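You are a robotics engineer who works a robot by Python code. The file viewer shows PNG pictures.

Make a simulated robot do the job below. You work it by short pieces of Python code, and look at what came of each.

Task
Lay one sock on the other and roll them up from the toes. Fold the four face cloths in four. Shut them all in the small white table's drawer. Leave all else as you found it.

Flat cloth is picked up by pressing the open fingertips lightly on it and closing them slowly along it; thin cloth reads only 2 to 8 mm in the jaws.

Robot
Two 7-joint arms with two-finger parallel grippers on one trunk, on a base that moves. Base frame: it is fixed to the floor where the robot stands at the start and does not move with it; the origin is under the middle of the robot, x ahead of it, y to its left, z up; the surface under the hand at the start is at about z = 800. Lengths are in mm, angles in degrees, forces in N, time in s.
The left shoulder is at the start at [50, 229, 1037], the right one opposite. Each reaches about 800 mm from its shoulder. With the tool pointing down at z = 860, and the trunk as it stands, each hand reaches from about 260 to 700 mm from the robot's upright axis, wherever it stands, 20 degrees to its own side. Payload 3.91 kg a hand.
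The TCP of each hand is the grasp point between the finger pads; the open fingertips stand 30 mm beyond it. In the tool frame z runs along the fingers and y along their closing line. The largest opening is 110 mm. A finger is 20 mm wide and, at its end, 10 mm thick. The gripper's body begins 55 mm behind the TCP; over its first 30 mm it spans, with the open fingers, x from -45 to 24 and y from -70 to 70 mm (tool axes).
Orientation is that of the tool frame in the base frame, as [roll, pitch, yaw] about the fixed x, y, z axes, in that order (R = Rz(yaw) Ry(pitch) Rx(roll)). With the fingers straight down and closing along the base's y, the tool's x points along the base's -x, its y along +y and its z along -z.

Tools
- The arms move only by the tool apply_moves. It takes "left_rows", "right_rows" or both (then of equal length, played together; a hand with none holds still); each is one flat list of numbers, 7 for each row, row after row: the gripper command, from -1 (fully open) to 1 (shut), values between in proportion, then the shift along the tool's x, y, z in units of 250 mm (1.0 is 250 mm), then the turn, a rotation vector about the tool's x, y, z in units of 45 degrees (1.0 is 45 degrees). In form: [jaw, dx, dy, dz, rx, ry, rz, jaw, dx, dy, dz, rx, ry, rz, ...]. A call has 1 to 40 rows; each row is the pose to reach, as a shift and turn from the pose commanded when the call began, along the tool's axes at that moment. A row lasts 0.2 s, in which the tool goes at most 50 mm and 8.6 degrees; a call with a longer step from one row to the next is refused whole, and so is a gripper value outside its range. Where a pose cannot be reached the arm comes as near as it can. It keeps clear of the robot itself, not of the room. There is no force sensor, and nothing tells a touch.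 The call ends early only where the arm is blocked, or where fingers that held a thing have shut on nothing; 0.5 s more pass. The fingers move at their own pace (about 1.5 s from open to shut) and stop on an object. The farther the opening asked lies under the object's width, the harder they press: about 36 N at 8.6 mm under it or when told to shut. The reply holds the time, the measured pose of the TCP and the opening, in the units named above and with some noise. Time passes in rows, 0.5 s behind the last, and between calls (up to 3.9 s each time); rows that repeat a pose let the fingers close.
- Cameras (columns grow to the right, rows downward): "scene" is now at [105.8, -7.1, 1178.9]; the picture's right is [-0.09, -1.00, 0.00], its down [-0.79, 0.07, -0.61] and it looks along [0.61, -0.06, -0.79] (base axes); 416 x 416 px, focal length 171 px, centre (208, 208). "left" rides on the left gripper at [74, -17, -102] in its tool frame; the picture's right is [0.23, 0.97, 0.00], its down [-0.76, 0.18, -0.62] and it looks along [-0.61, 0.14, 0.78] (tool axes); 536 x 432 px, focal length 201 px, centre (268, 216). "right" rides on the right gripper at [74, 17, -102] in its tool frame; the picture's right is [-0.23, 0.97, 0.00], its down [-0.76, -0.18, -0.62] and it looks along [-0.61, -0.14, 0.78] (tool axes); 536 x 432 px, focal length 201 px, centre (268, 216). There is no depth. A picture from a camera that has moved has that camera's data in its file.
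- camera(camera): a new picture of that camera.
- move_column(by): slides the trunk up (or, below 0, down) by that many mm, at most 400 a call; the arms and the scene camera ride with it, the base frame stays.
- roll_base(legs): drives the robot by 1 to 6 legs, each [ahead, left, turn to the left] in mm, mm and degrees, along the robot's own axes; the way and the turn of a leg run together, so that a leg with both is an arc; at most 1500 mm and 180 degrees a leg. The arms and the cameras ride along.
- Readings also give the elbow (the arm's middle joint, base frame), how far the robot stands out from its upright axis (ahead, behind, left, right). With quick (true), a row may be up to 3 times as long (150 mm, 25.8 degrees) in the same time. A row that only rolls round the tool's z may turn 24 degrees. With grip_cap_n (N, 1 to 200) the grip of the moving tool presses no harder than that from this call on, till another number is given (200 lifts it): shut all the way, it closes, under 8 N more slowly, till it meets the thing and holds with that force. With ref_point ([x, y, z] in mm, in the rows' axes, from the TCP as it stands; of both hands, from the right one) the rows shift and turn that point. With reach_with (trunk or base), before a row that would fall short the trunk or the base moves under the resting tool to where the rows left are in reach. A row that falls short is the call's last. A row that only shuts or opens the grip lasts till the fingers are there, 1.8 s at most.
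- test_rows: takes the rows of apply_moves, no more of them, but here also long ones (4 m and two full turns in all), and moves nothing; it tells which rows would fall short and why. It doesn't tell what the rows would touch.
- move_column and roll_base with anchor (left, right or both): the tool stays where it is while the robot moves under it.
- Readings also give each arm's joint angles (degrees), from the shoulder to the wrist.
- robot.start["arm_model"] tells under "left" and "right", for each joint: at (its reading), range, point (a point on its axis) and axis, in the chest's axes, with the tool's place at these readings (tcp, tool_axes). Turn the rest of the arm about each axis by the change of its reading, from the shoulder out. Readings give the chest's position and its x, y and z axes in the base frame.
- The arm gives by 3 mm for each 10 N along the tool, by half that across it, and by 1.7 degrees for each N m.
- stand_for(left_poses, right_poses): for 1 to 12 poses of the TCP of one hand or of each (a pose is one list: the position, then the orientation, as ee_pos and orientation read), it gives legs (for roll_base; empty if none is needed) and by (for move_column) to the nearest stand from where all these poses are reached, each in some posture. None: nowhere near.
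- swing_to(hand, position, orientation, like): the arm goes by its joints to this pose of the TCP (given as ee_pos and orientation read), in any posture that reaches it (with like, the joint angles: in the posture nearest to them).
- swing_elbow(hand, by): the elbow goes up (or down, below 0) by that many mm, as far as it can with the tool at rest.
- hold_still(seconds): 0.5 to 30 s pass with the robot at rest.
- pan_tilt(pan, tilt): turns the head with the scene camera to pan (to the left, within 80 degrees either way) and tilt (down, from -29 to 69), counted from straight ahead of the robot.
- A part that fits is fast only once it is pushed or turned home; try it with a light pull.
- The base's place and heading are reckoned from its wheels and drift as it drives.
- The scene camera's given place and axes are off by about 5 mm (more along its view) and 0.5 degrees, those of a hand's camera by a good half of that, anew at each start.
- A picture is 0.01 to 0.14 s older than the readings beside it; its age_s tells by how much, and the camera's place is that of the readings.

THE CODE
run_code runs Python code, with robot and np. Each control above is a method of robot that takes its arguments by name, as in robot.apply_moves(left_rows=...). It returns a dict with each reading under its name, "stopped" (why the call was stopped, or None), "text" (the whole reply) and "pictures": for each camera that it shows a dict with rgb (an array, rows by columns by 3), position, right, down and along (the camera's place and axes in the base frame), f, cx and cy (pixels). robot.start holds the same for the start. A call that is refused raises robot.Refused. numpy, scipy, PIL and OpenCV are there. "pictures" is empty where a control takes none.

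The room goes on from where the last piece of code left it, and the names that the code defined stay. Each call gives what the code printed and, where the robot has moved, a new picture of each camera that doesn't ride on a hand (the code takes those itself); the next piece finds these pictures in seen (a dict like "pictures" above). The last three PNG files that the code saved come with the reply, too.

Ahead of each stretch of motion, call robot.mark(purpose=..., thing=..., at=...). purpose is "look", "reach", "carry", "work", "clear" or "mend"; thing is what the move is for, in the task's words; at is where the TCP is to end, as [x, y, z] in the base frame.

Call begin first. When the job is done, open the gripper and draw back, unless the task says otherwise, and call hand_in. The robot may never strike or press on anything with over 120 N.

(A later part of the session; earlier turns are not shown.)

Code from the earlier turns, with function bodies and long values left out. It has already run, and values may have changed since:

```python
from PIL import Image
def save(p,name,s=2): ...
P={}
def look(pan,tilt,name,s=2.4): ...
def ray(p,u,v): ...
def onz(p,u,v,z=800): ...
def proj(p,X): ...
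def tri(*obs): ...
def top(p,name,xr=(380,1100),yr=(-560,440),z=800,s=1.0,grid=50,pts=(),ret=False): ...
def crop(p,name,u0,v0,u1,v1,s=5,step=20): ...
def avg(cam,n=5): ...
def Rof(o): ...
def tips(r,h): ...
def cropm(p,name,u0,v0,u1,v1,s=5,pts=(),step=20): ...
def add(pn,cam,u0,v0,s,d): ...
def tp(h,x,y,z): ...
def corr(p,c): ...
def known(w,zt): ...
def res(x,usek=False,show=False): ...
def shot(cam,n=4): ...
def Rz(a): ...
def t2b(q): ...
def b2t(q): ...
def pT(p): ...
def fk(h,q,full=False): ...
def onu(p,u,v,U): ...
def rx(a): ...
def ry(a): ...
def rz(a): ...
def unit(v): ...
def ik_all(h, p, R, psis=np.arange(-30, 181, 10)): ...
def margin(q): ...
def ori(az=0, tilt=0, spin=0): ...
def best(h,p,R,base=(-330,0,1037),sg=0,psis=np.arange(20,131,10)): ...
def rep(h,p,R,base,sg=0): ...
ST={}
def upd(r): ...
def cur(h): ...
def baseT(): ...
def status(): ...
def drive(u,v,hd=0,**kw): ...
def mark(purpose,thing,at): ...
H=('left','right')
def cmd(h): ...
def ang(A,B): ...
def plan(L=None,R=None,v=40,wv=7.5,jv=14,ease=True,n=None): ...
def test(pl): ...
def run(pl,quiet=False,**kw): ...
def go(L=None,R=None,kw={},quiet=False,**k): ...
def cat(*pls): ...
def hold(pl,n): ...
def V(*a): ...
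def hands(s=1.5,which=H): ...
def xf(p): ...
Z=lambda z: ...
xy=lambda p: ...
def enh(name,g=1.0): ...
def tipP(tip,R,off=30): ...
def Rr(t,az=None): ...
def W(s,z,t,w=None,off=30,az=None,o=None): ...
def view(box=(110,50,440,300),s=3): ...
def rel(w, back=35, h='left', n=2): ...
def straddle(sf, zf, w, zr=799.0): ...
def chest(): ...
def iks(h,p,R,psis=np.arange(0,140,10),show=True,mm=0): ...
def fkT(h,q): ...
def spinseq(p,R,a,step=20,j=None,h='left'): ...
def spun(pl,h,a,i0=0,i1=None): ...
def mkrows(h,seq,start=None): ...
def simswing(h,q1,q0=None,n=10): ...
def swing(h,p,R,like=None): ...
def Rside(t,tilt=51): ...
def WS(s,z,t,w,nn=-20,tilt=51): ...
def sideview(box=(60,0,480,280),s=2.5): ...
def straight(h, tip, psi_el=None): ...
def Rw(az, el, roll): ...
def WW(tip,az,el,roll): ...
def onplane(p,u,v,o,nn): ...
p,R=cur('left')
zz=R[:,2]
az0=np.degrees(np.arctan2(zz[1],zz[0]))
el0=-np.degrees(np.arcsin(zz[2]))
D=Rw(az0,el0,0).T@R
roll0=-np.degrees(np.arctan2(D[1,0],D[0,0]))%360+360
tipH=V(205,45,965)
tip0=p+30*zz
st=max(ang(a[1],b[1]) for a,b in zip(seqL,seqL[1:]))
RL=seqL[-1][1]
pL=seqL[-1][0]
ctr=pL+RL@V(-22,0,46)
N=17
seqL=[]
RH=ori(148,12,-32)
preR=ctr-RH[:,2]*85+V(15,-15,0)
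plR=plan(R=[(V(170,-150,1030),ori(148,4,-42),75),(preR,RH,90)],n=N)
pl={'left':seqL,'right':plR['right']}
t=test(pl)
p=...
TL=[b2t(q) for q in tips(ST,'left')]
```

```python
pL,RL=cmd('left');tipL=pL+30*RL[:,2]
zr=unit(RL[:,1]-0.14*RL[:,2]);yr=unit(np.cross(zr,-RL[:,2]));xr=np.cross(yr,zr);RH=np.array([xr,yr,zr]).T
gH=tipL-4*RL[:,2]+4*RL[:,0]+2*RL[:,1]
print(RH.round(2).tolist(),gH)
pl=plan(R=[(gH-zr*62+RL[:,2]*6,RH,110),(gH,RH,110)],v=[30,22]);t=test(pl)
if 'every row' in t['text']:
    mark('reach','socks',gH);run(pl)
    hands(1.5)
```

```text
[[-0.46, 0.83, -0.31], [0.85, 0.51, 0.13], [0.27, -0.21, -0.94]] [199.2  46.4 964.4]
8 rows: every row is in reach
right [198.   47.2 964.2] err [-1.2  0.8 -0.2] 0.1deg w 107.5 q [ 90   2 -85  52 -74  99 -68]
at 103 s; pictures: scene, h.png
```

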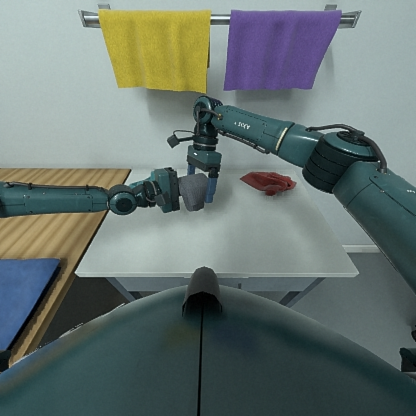

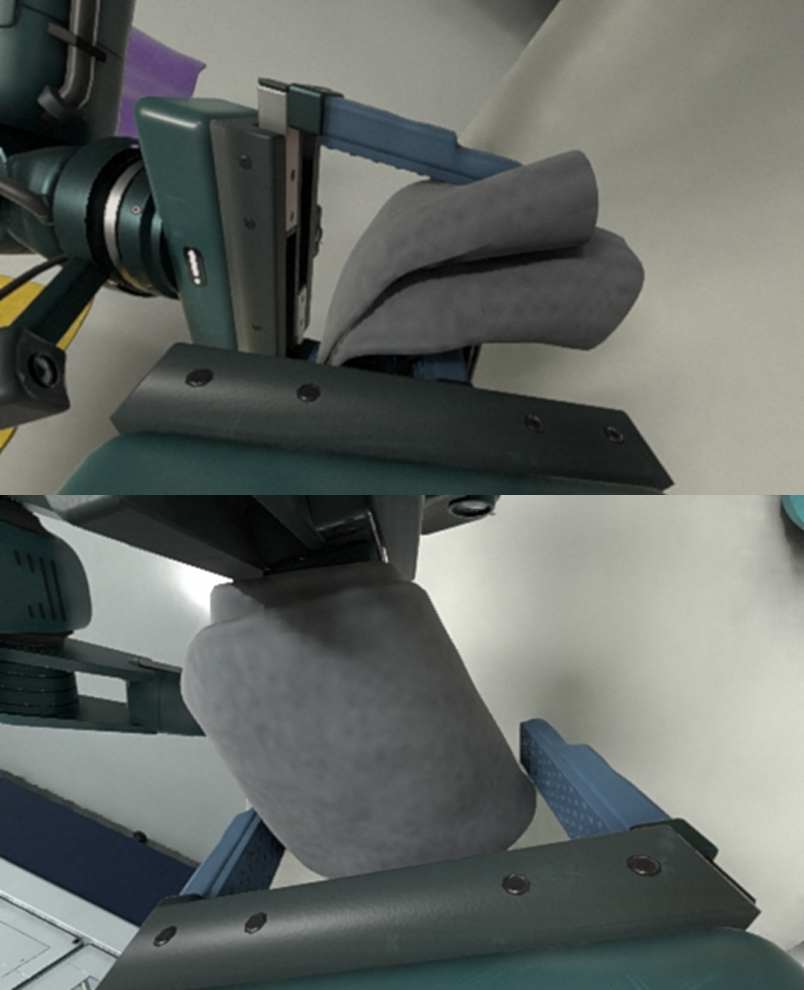

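```python
g2=gH-6*RL[:,2]
seq=[(gH+(g2-gH)*min(1,(i+1)/2),RH,w) for i,w in enumerate((96,84,72,60,48,38,0,0,0,0))]
run({'right':seq},grip_cap_n=9)
hands(1.5)
```

```text
right [194.1  52.2 965. ] err [-2.2  0.6 -0.3] 0.2deg w 51.8 q [ 90   2 -85  52 -74  99 -67]
at 110 s; pictures: scene, h.png
```

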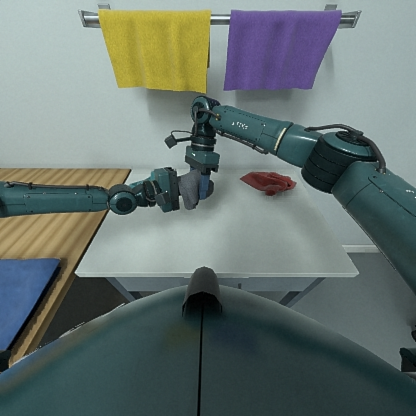

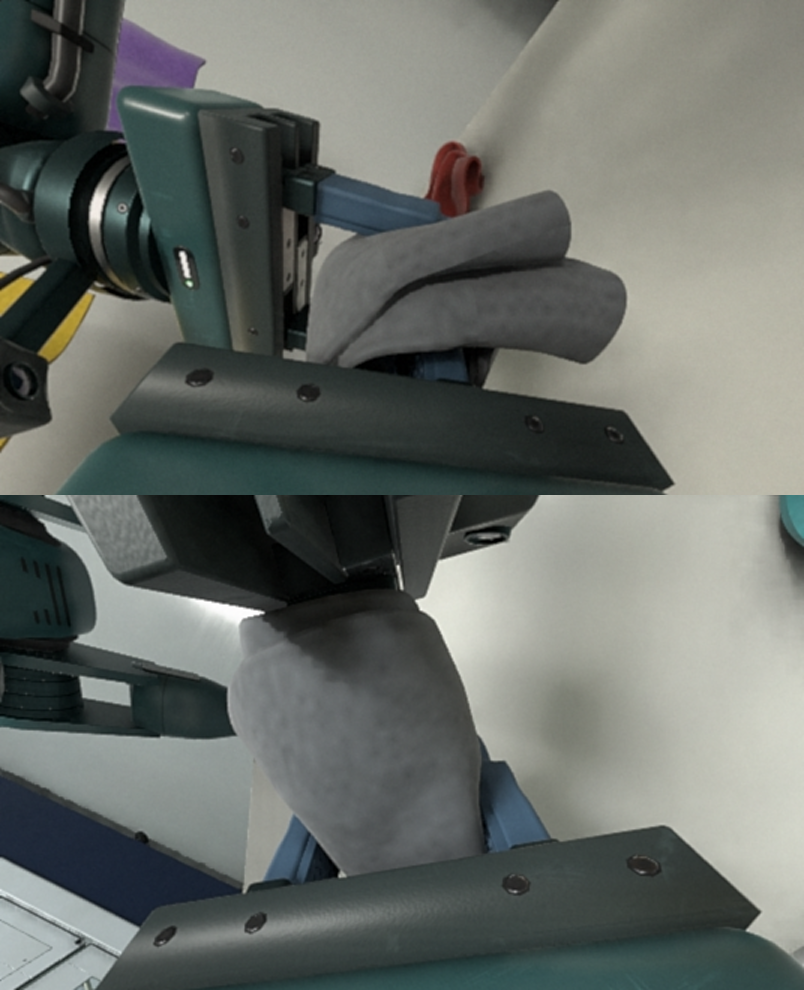

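```python
mark('clear','socks',pL-RL[:,2]*100)
seq=[(pL,RL,15),(pL,RL,15)]+[(pL-RL[:,2]*k,RL,15) for k in(5,13,22,30,35)]
run({'left':seq});print(ST['right_width'])
hands(1.5)
```

```text
left [173.1 100.9 973.6] err [ 0.3  0.2 -0.4] 0.3deg w 15.1 q [  89   55 -113  114   87   13   94]
28.6
at 114 s; pictures: scene, h.png
```

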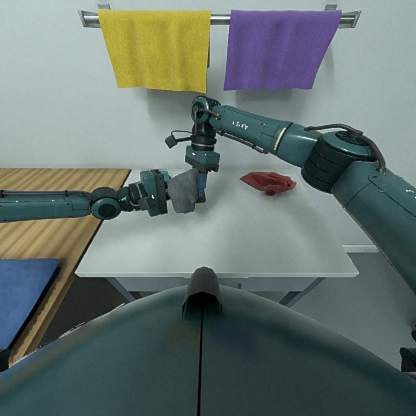

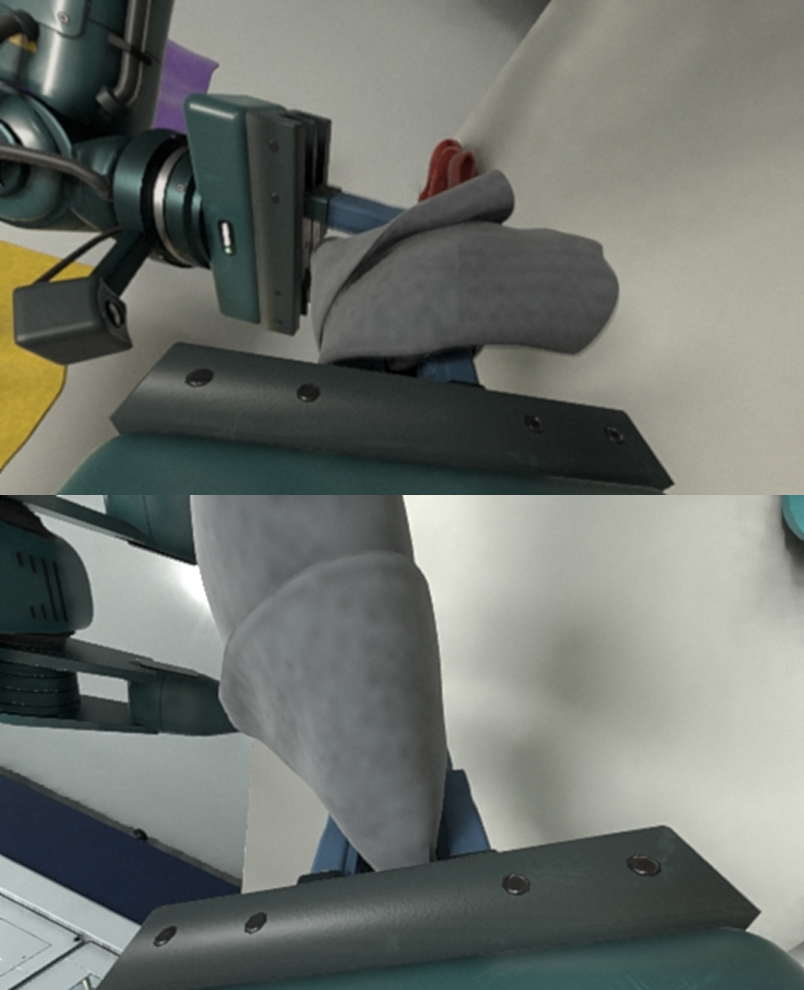

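```python
P['sc']=pT(shot('scene',10));TL=[b2t(q) for q in tips(ST,'left')]+[b2t(q) for q in tips(ST,'right')]
cropm(P['sc'],'b.png',135,145,225,225,11,TL,10);enh('b.png',.8)
P['left']=pT(shot('left',8));crop(P['left'],'a.png',170,90,430,280,4);enh('a.png',.8)
P['right']=pT(shot('right',8));crop(P['right'],'c.png',90,0,370,280,3.5);enh('c.png',.8)
```

```text
at 114 s; pictures: b.png, a.png, c.png
```

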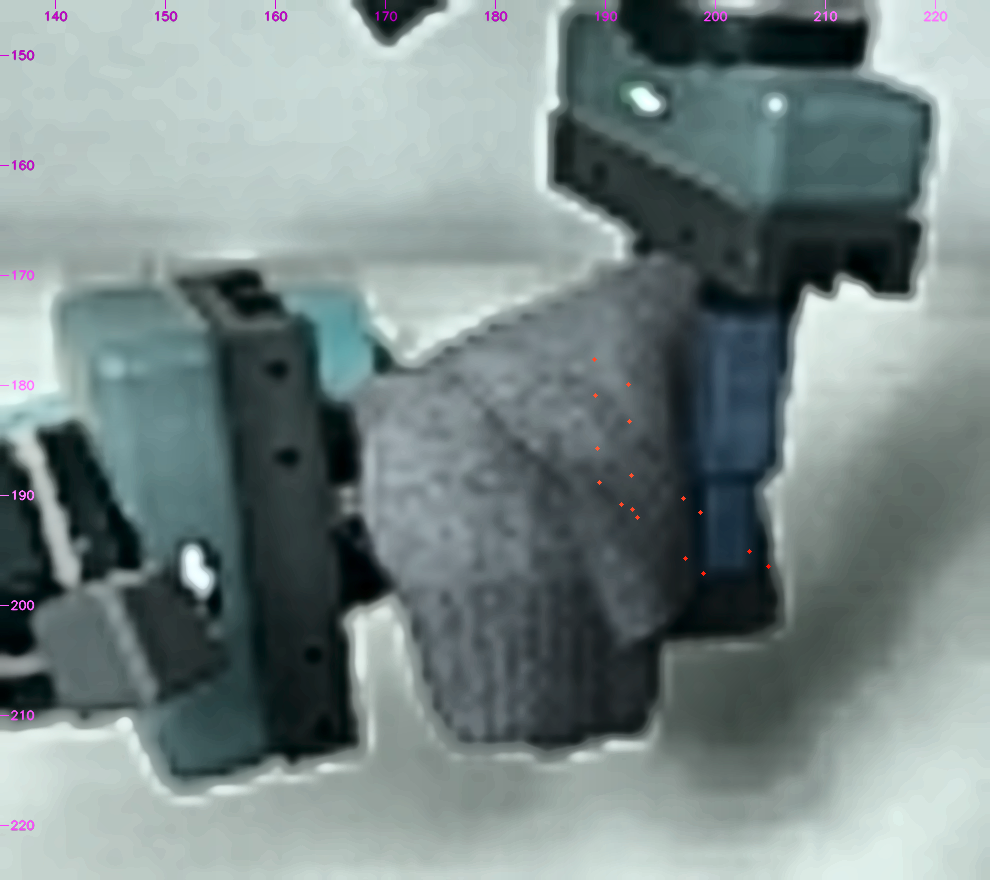

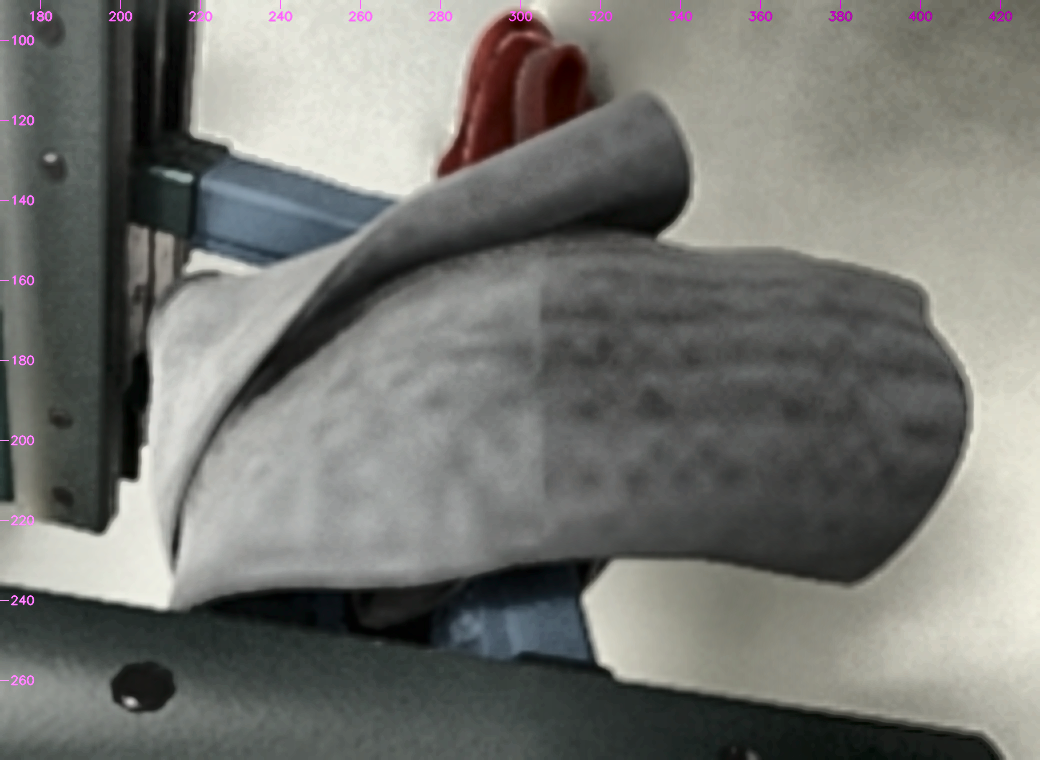

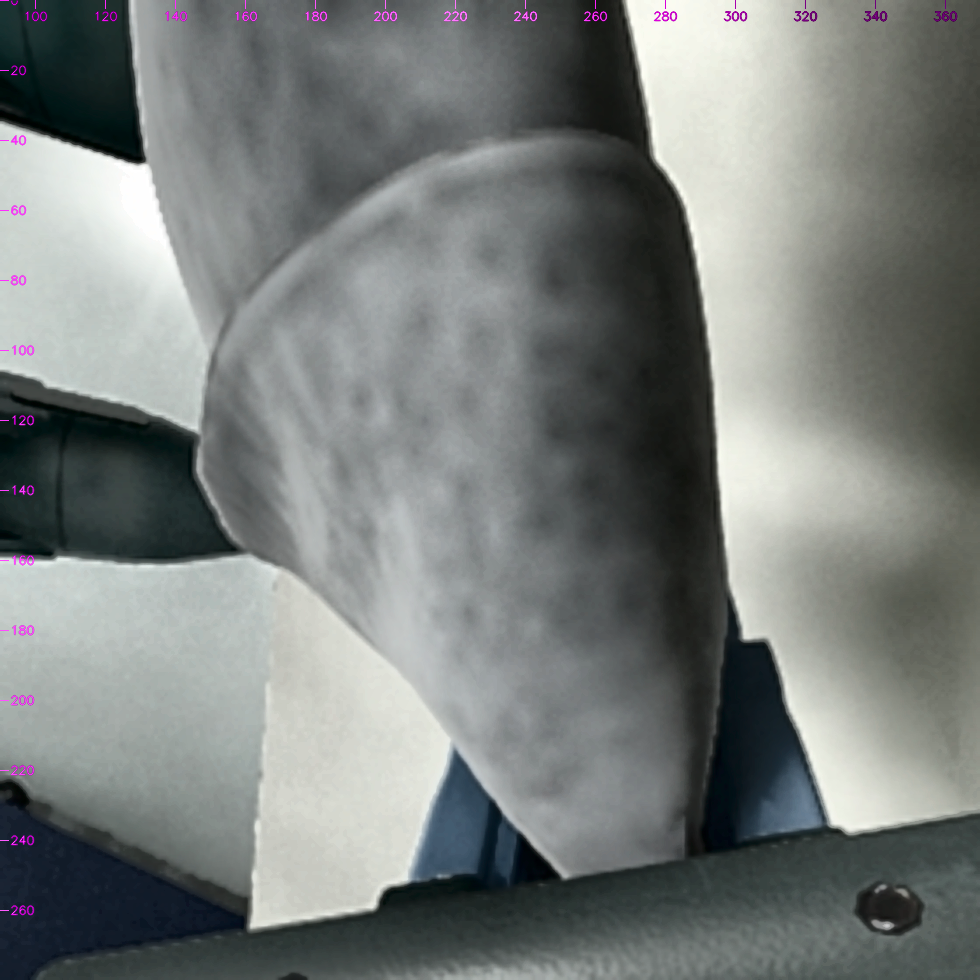

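```python
pR,RRr=cmd('right')
run({'right':[(pR,RRr,0)]},grip_cap_n=30)
P['right']=pT(shot('right',6));crop(P['right'],'c.png',90,0,370,280,3.5);enh('c.png',.8)
```

```text
right [195.5  50.  964.7] err [-0.7 -1.6 -0.6] 0.4deg w 12.3 q [ 90   2 -85  52 -74 100 -68]
at 115 s; pictures: scene, c.png
```

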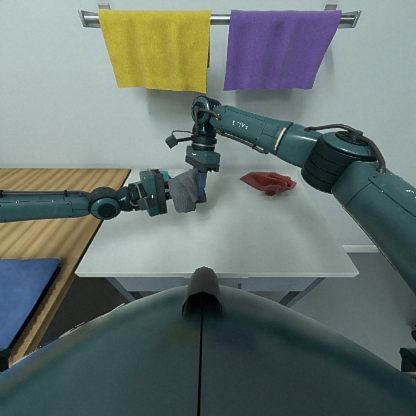

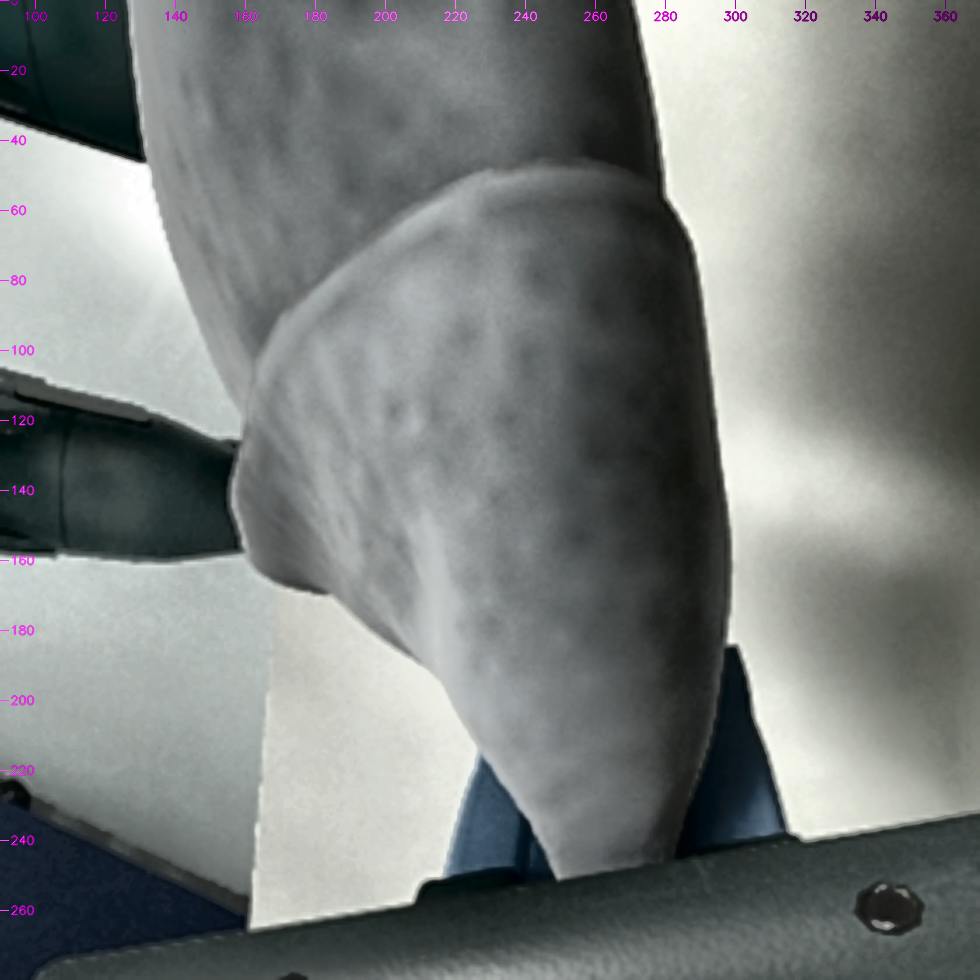

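```python
p1,RL=cmd('left')
seq=[(p1,RL,24),(p1,RL,24)]+[(p1-RL[:,2]*k,RL@Rz(a),24) for k,a in((5,6),(12,-4),(19,6),(26,0))]
run({'left':seq});print(ST['right_width'])
hands(1.5);P['sc']=pT(shot('scene',6));crop(P['sc'],'b.png',125,145,225,225,10);enh('b.png',.8)
```

```text
Traceback (most recent call last):
  File "code57", line 3, in <module>
    run({'left':seq});print(ST['right_width'])
    ~~~^^^^^^^^^^^^^^
  File "code15", line 51, in run
    r=upd(robot.apply_moves(**{h+'_rows':mkrows(h,s) for h,s in part.items()},**kw))
          ~~~~~~~~~~~~~~~~~^^^^^^^^^^^^^^^^^^^^^^^^^^^^^^^^^^^^^^^^^^^^^^^^^^^^^^^^
Refused: row 4 steps farther than a row can; nothing moved
at 115 s; pictures: scene
```

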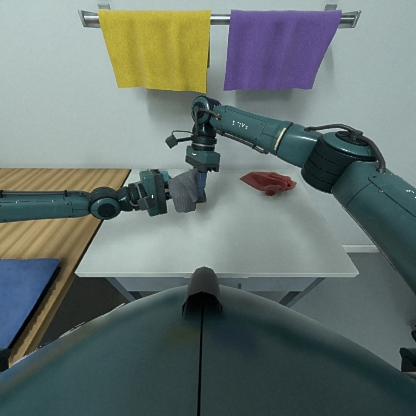

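```python
seq=[(p1,RL,24),(p1,RL,24)]+[(p1-RL[:,2]*k,RL,24) for k in (5,13,21,27)]
run({'left':seq});print(ST['right_width'])
hands(1.5);P['sc']=pT(shot('scene',6));crop(P['sc'],'b.png',125,145,225,225,10);enh('b.png',.8)
```

```text
left [159.3 124.1 977.8] err [-0.1  0.2 -0. ] 0.1deg w 24.1 q [  93   59 -117  117   77   14  104]
11.8
at 118 s; pictures: scene, h.png, b.png
```

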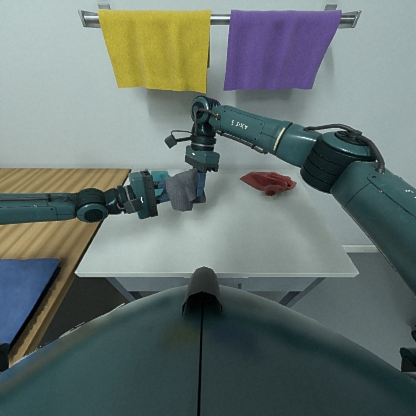

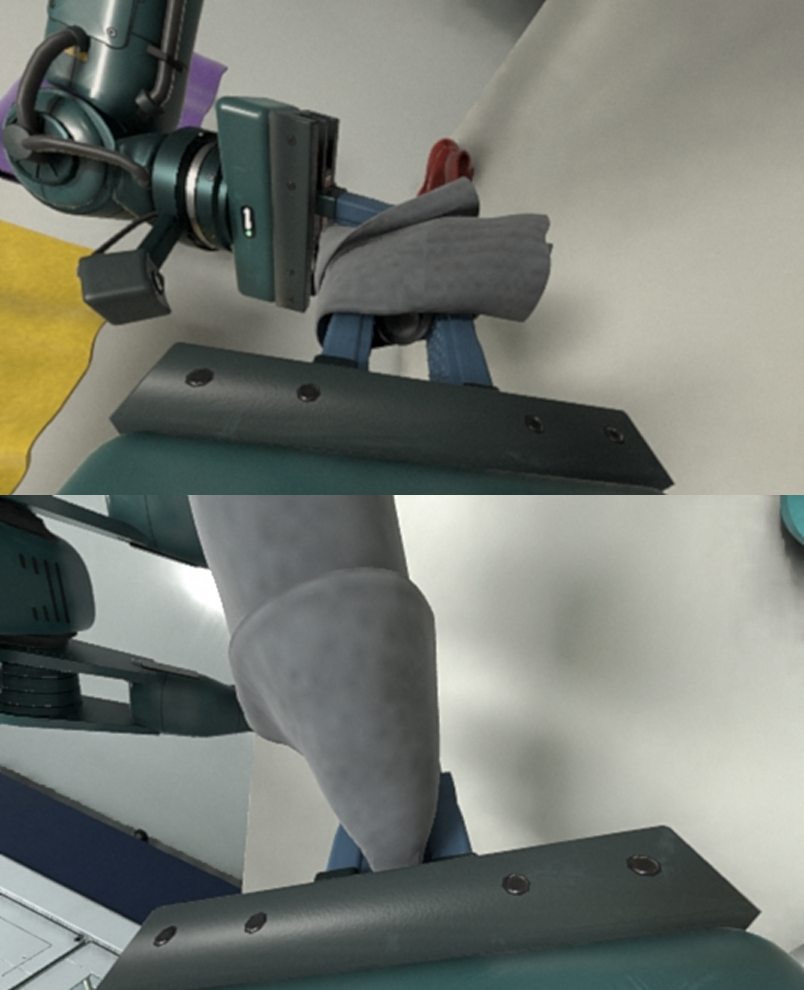

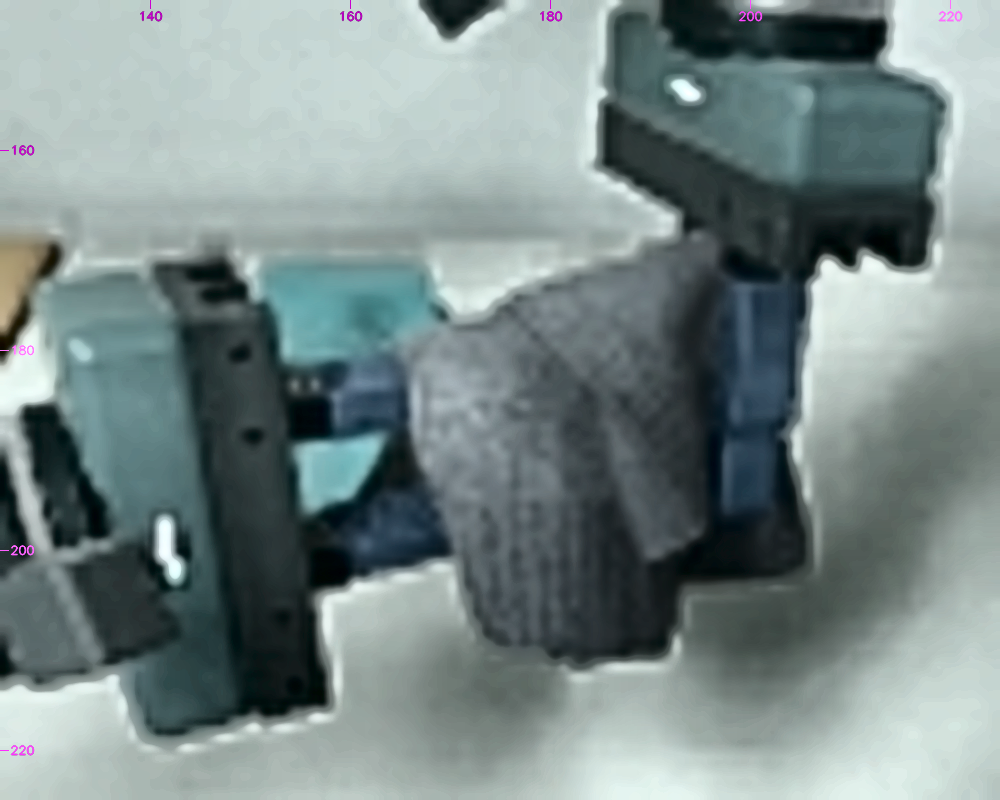

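```python
p1,RL=cmd('left')
go([(p1-RL[:,2]*45,),(p1-RL[:,2]*75+V(25,10,0),)],v=[14,25]);print(ST['right_width'])
P['left']=pT(shot('left',6));crop(P['left'],'a.png',130,60,420,260,3.6);enh('a.png',.8);Image.open('a.png').rotate(-90,expand=True).save('a.png')
P['sc']=pT(shot('scene',6));crop(P['sc'],'b.png',125,145,225,235,10);enh('b.png',.8)
```

```text
left [147.2 198.4 987.8] err [-0.1  0.2 -0.4] 0.2deg w 24.1 q [ 106   70 -131  118   43   21  138]
11.8
at 120 s; pictures: scene, a.png, b.png
```

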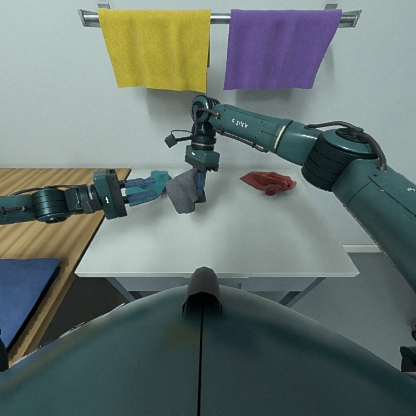

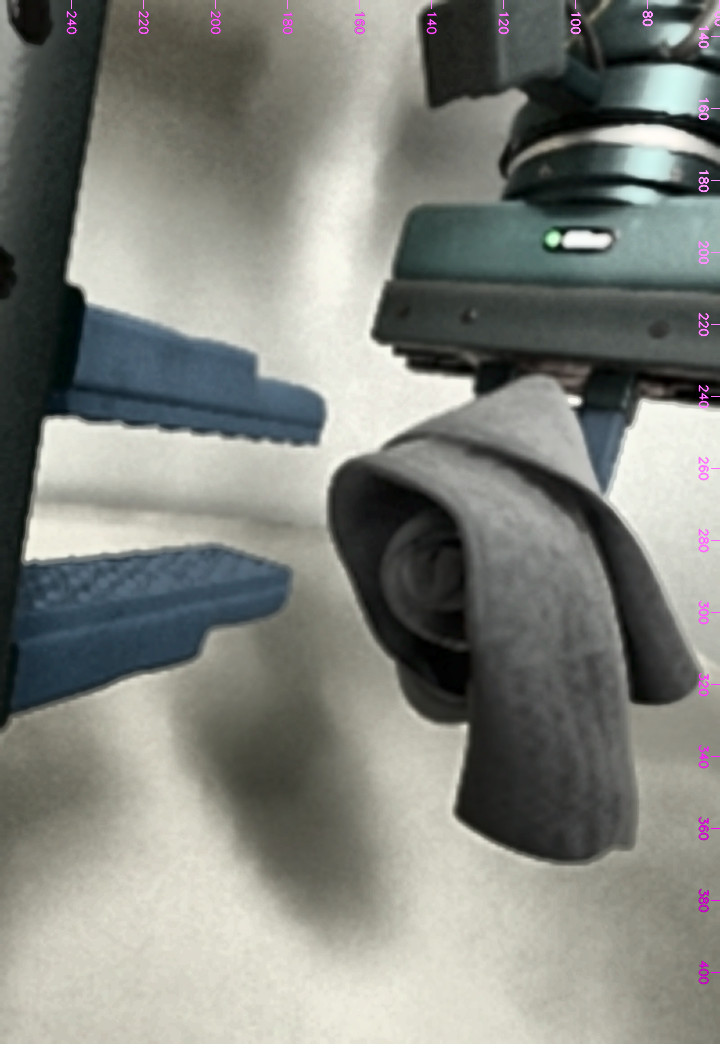

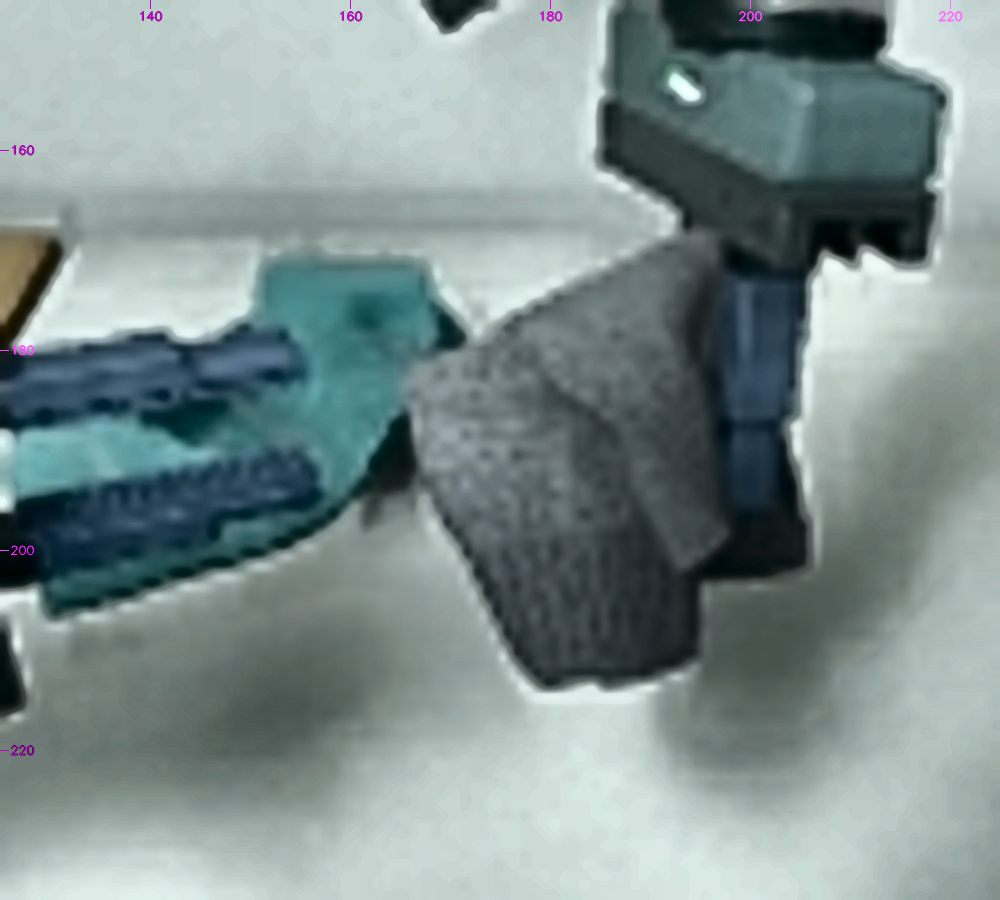

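```python
def Rp_(t,cam):
    # fingers tilted t from straight down toward +u (90 level, more: upward); cam=+1 camera on the left, -1 on the right
    return ori(0,t,-90*cam)
for zc in(1125,1200):
  B=(-310,-150,zc);print('chest',zc)
  for nm,tip,t in(('rail',(404,1178),140),('out',(300,1150),110),('off',(230,1130),75),('hang',(200,1090),30),('down',(170,1070),5),('near',(30,900),-5),('mid',(70,880),-15),('far',(150,815),-28),('optI',(60,815),28)):
    R=Rp_(t,1);p=tipP(V(tip[0],-150+115,tip[1]),R)
    out=[]
    for ps,q,e in ik_all('left',p-V(*B),R,[30,60,90]):
        if margin(q)>0 and q[0]>-40: out.append('%d:%s'%(ps,np.round(q).astype(int)))
    print(nm,' '.join(out))
```

```text
chest 1125
rail 30:[  53    5  -34   60 -123  -42   48] 30:[  53    5  -34   60   57   42 -132] 60:[ 64  14 -62  60 -93 -56  42] 60:[  64   14  -62   60   87   56 -138] 90:[ 79  18 -93  60 -68 -71  44] 90:[  79   18  -93   60  112   71 -136]
out 30:[ 37  14 -34 112 -40 -48 -37] 30:[ 37  14 -34 112 140  48 143] 60:[ 56  31 -59 112 -37 -64 -13] 60:[ 56  31 -59 112 143  64 167] 90:[ 84  37 -93 112 -28 -78   9] 90:[  84   37  -93  112  152   78 -171]
off 30:[  48   10  -31  127   -6 -100  -59] 60:[ 67  30 -52 127  11 -98 -31] 90:[ 97  40 -84 127  26 -89  -5]
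hang 90:[107  35 -82 106  80 -94 -20] 90:[ 107   35  -82  106 -100   94  160]
down 90:[ 107   30  -84   91  101 -102  -27] 90:[107  30 -84  91 -79 102 153]
near 90:[ 89  39 -90 122  94 -90  -7]
mid 90:[ 86  35 -92 105 100 -92 -20] 90:[ 86  35 -92 105 -80  92 160]
far 90:[ 79  19 -93  64 103 -99 -44] 90:[ 79  19 -93  64 -77  99 136]
optI 30:[  15   23  -44  135    7 -110  -40] 60:[  42   38  -70  135   26 -102  -12] 60:[  42   38  -70  135 -154  102  168] 90:[  77   39 -105  135   38  -87   12] 90:[  77   39 -105  135 -142   87 -168]
chest 1200
rail 30:[  49    3  -36   51 -132  -51   57] 30:[  49    3  -36   51   48   51 -123] 60:[  59   11  -64   51 -101  -63   51] 60:[  59   11  -64   51   79   63 -129] 90:[ 72  13 -94  51 -74 -76  51] 90:[  72   13  -94   51  106   76 -129]
out 30:[ 28  16 -36 108 -55 -43 -22] 30:[ 28  16 -36 108 125  43 158] 60:[ 48  31 -63 108 -50 -62  -3] 90:[ 76  36 -97 108 -38 -79  15] 90:[  76   36  -97  108  142   79 -165]
off 30:[ 36  14 -35 129 -12 -89 -54] 60:[ 56  33 -58 129   0 -91 -27] 90:[ 88  40 -91 129  13 -88   1]
hang 60:[  72   28  -53  111   53 -111  -28] 60:[  72   28  -53  111 -127  111  152] 90:[ 99  37 -85 111  71 -89 -16] 90:[  99   37  -85  111 -109   89  164]
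down 90:[ 99  32 -86  97  94 -96 -25] 90:[ 99  32 -86  97 -86  96 155]
near 60:[  50   34  -61  120   67 -110  -15] 60:[  50   34  -61  120 -113  110  165] 90:[ 81  39 -96 120  83 -84  -8] 90:[ 81  39 -96 120 -97  84 172]
mid 60:[  52   29  -62  101   73 -110  -25] 60:[  52   29  -62  101 -107  110  155] 90:[ 78  34 -95 101  92 -86 -22] 90:[ 78  34 -95 101 -88  86 158]
far 60:[  58   13  -64   55   72 -108  -51] 60:[  58   13  -64   55 -108  108  129] 90:[ 72  15 -94  55  99 -94 -50] 90:[ 72  15 -94  55 -81  94 130]
optI 30:[  8  26 -46 127   2 -94 -38] 60:[ 35  39 -76 127  16 -90 -12] 90:[  68   37 -111  127   27  -80   14] 90:[  68   37 -111  127 -153   80 -166]
at 120 s; pictures: none, as the robot has not moved
```

```python
mark('carry','socks',[142,-348,834])
CMD={h:None for h in H}
r=drive(-310,-140);status()
RP=ori(90,-10,0)
pl=plan(R=[(V(160,-260,930),ori(90,-5,-20)),(V(143,-312,880),RP),(V(142,-328,852),),(V(142,-348,836),)],v=[40,35,20,14])
t=test(pl)
if 'every row' in t['text']:
    run(pl)
    P['right']=pT(shot('right',4));save(P['right'],'a.png',1.8)
    P['sc']=pT(shot('scene',4));crop(P['sc'],'b.png',220,170,340,290,8);enh('b.png',.6)
```

```text
left [149.8  30.3 987.9] z [0.5, -0.86, -0.14] w 24.1 q [ 106   71 -131  118   43   21  138] elb [-144.  376. 1143.]
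right [ 197.1 -116.5  965. ] z [-0.32, 0.13, -0.94] w 11.8 q [ 91   2 -87  52 -72  99 -68] elb [  50. -357. 1128.]
t 121.8 base (array([-312.5, -141.6]), np.float64(-0.29999999999999893)) chest 1122.6 stopped None
14 rows: every row is in reach
right [ 142.3 -346.6  840.3] err [0.3 1.4 4.3] 0.5deg w 11.2 q [  85   42 -100  101 -102   86 -118]
at 125 s; pictures: scene, a.png, b.png
```

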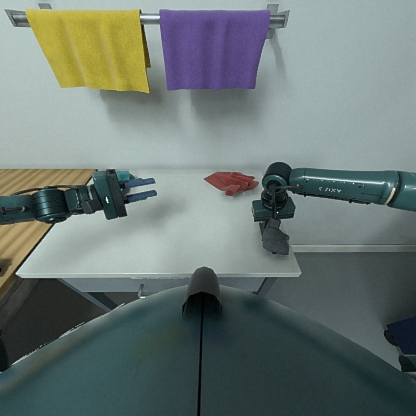

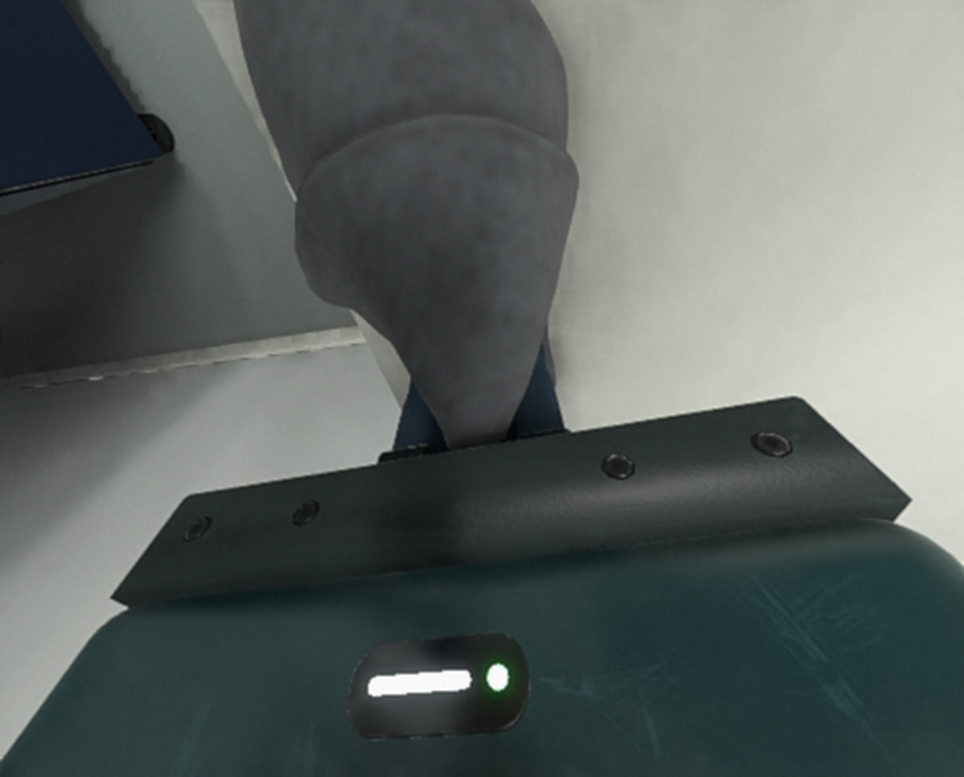

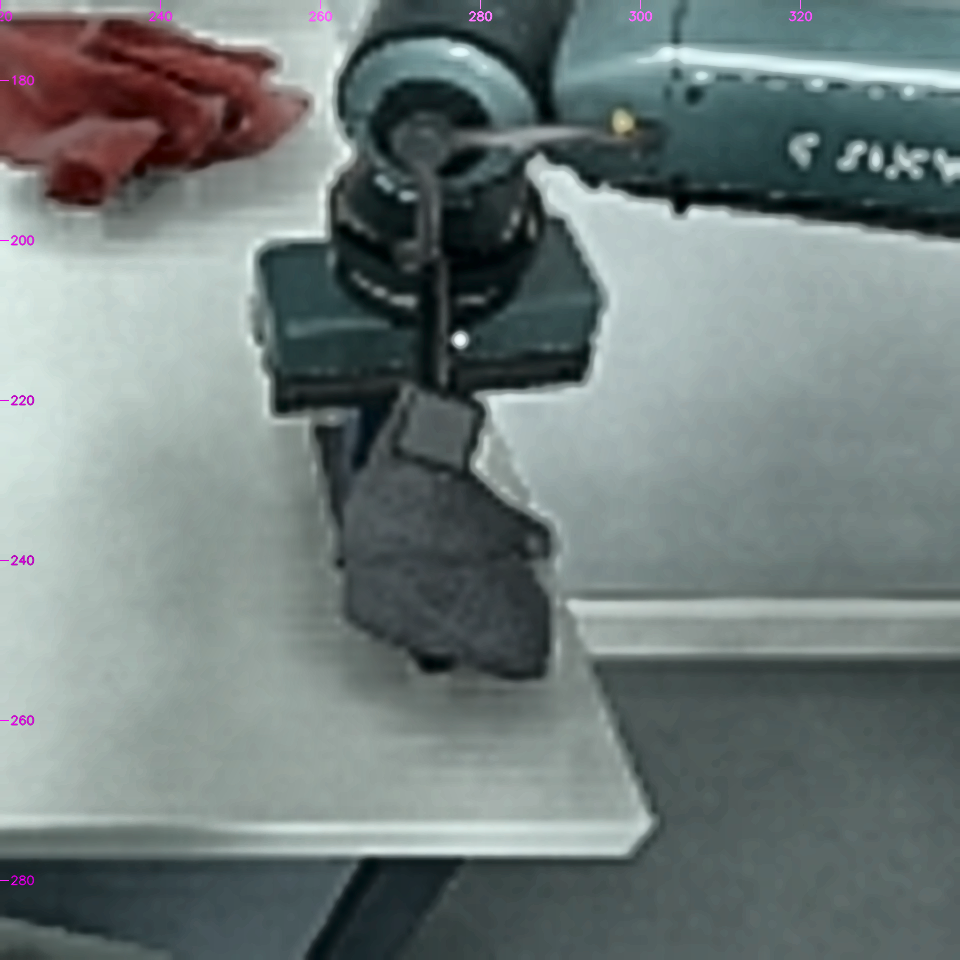

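```python
mark('clear','socks',[150,-330,940])
p,R=cmd('right')
run({'right':[(p+Z(7),R,24),(p+Z(8),R,40),(p+Z(8),R,56),(p+Z(10),R,66)]},True)
go(R=[(p+V(6,8,60),),(p+V(10,15,100),ori(0,0,0))],v=30)
P['right']=pT(shot('right',6));crop(P['right'],'a.png',120,0,420,260,3.4);enh('a.png',.6)
P['sc']=pT(shot('scene',6));crop(P['sc'],'b.png',230,190,320,280,10);enh('b.png',.6)
```

```text
right [ 152.3 -334.1  936.1] err [ 0.3 -1.1  0.1] 0.3deg w 65.8 q [  92   45  -92  102  -88   89 -123]
at 129 s; pictures: scene, a.png, b.png
```

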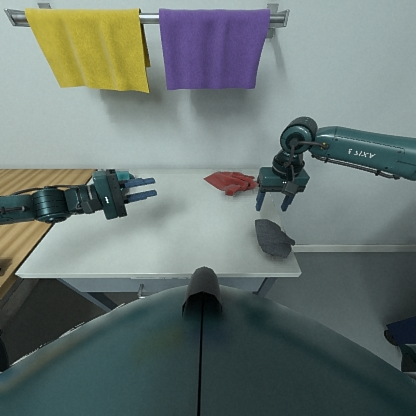

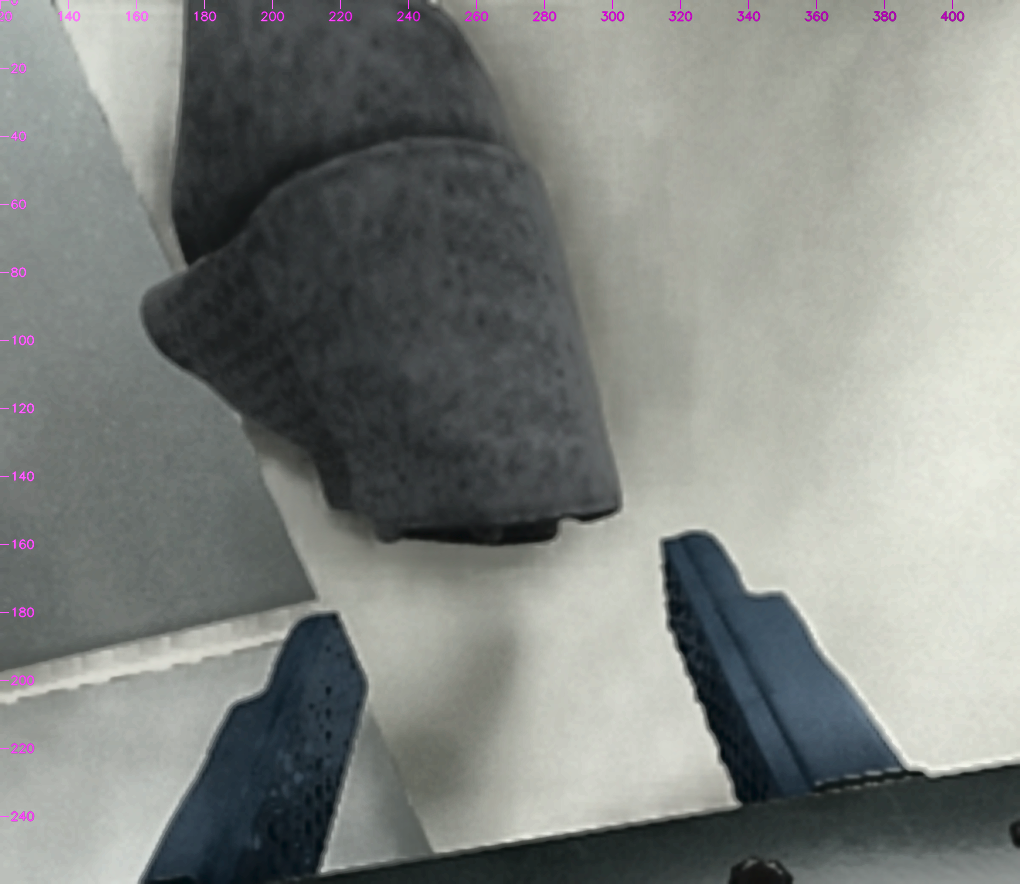

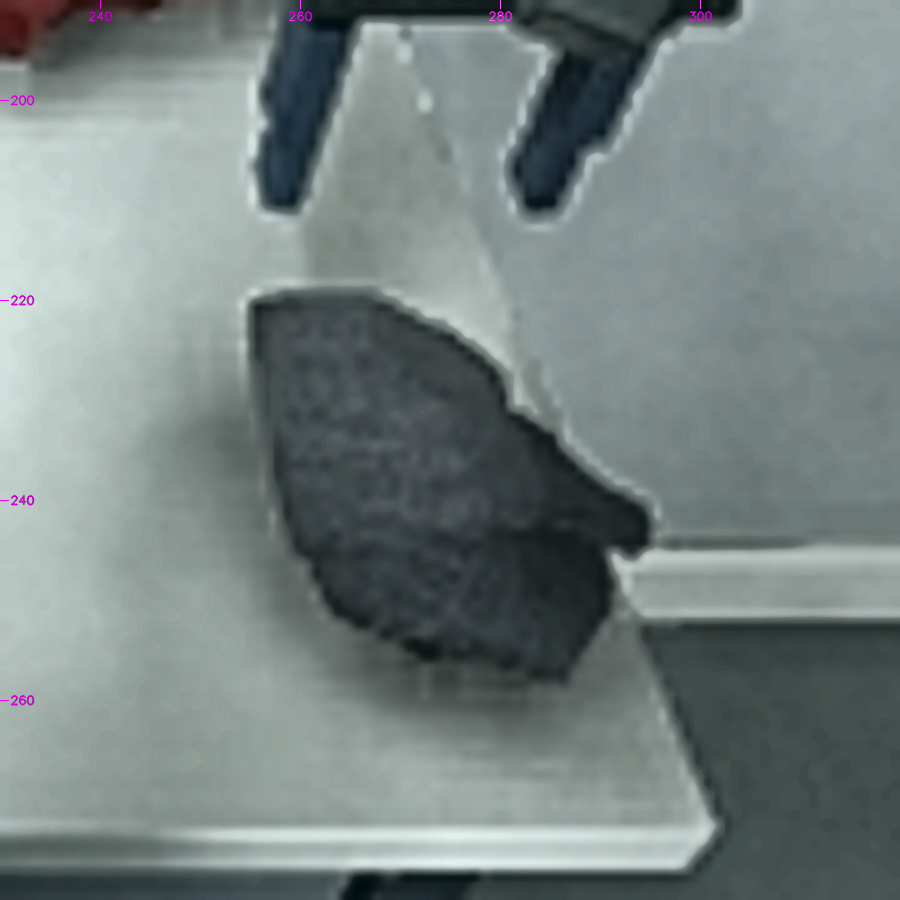

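```python
top(P['right'],'a.png',(0,200),(-450,-250),840,4.5,25);enh('a.png',.6)
top(P['sc'],'b.png',(-20,220),(-470,-230),825,3.8,25);enh('b.png',.6)
top(P['sc'],'c.png',(-60,560),(-480,480),799,1.1)
print(tri((P['right'],120+621/3.4,508/3.4),(P['sc'],230+250/10,190+297/10)))
print(tri((P['right'],120+142/3.4,305/3.4),(P['sc'],230+650/10,190+530/10)))
```

```text
(array([ 160.4, -300.2,  845.3]), [2.0, 2.0])
(array([  85.5, -411.9,  825.5]), [0.9, 0.9])
at 129 s; pictures: a.png, b.png, c.png
```

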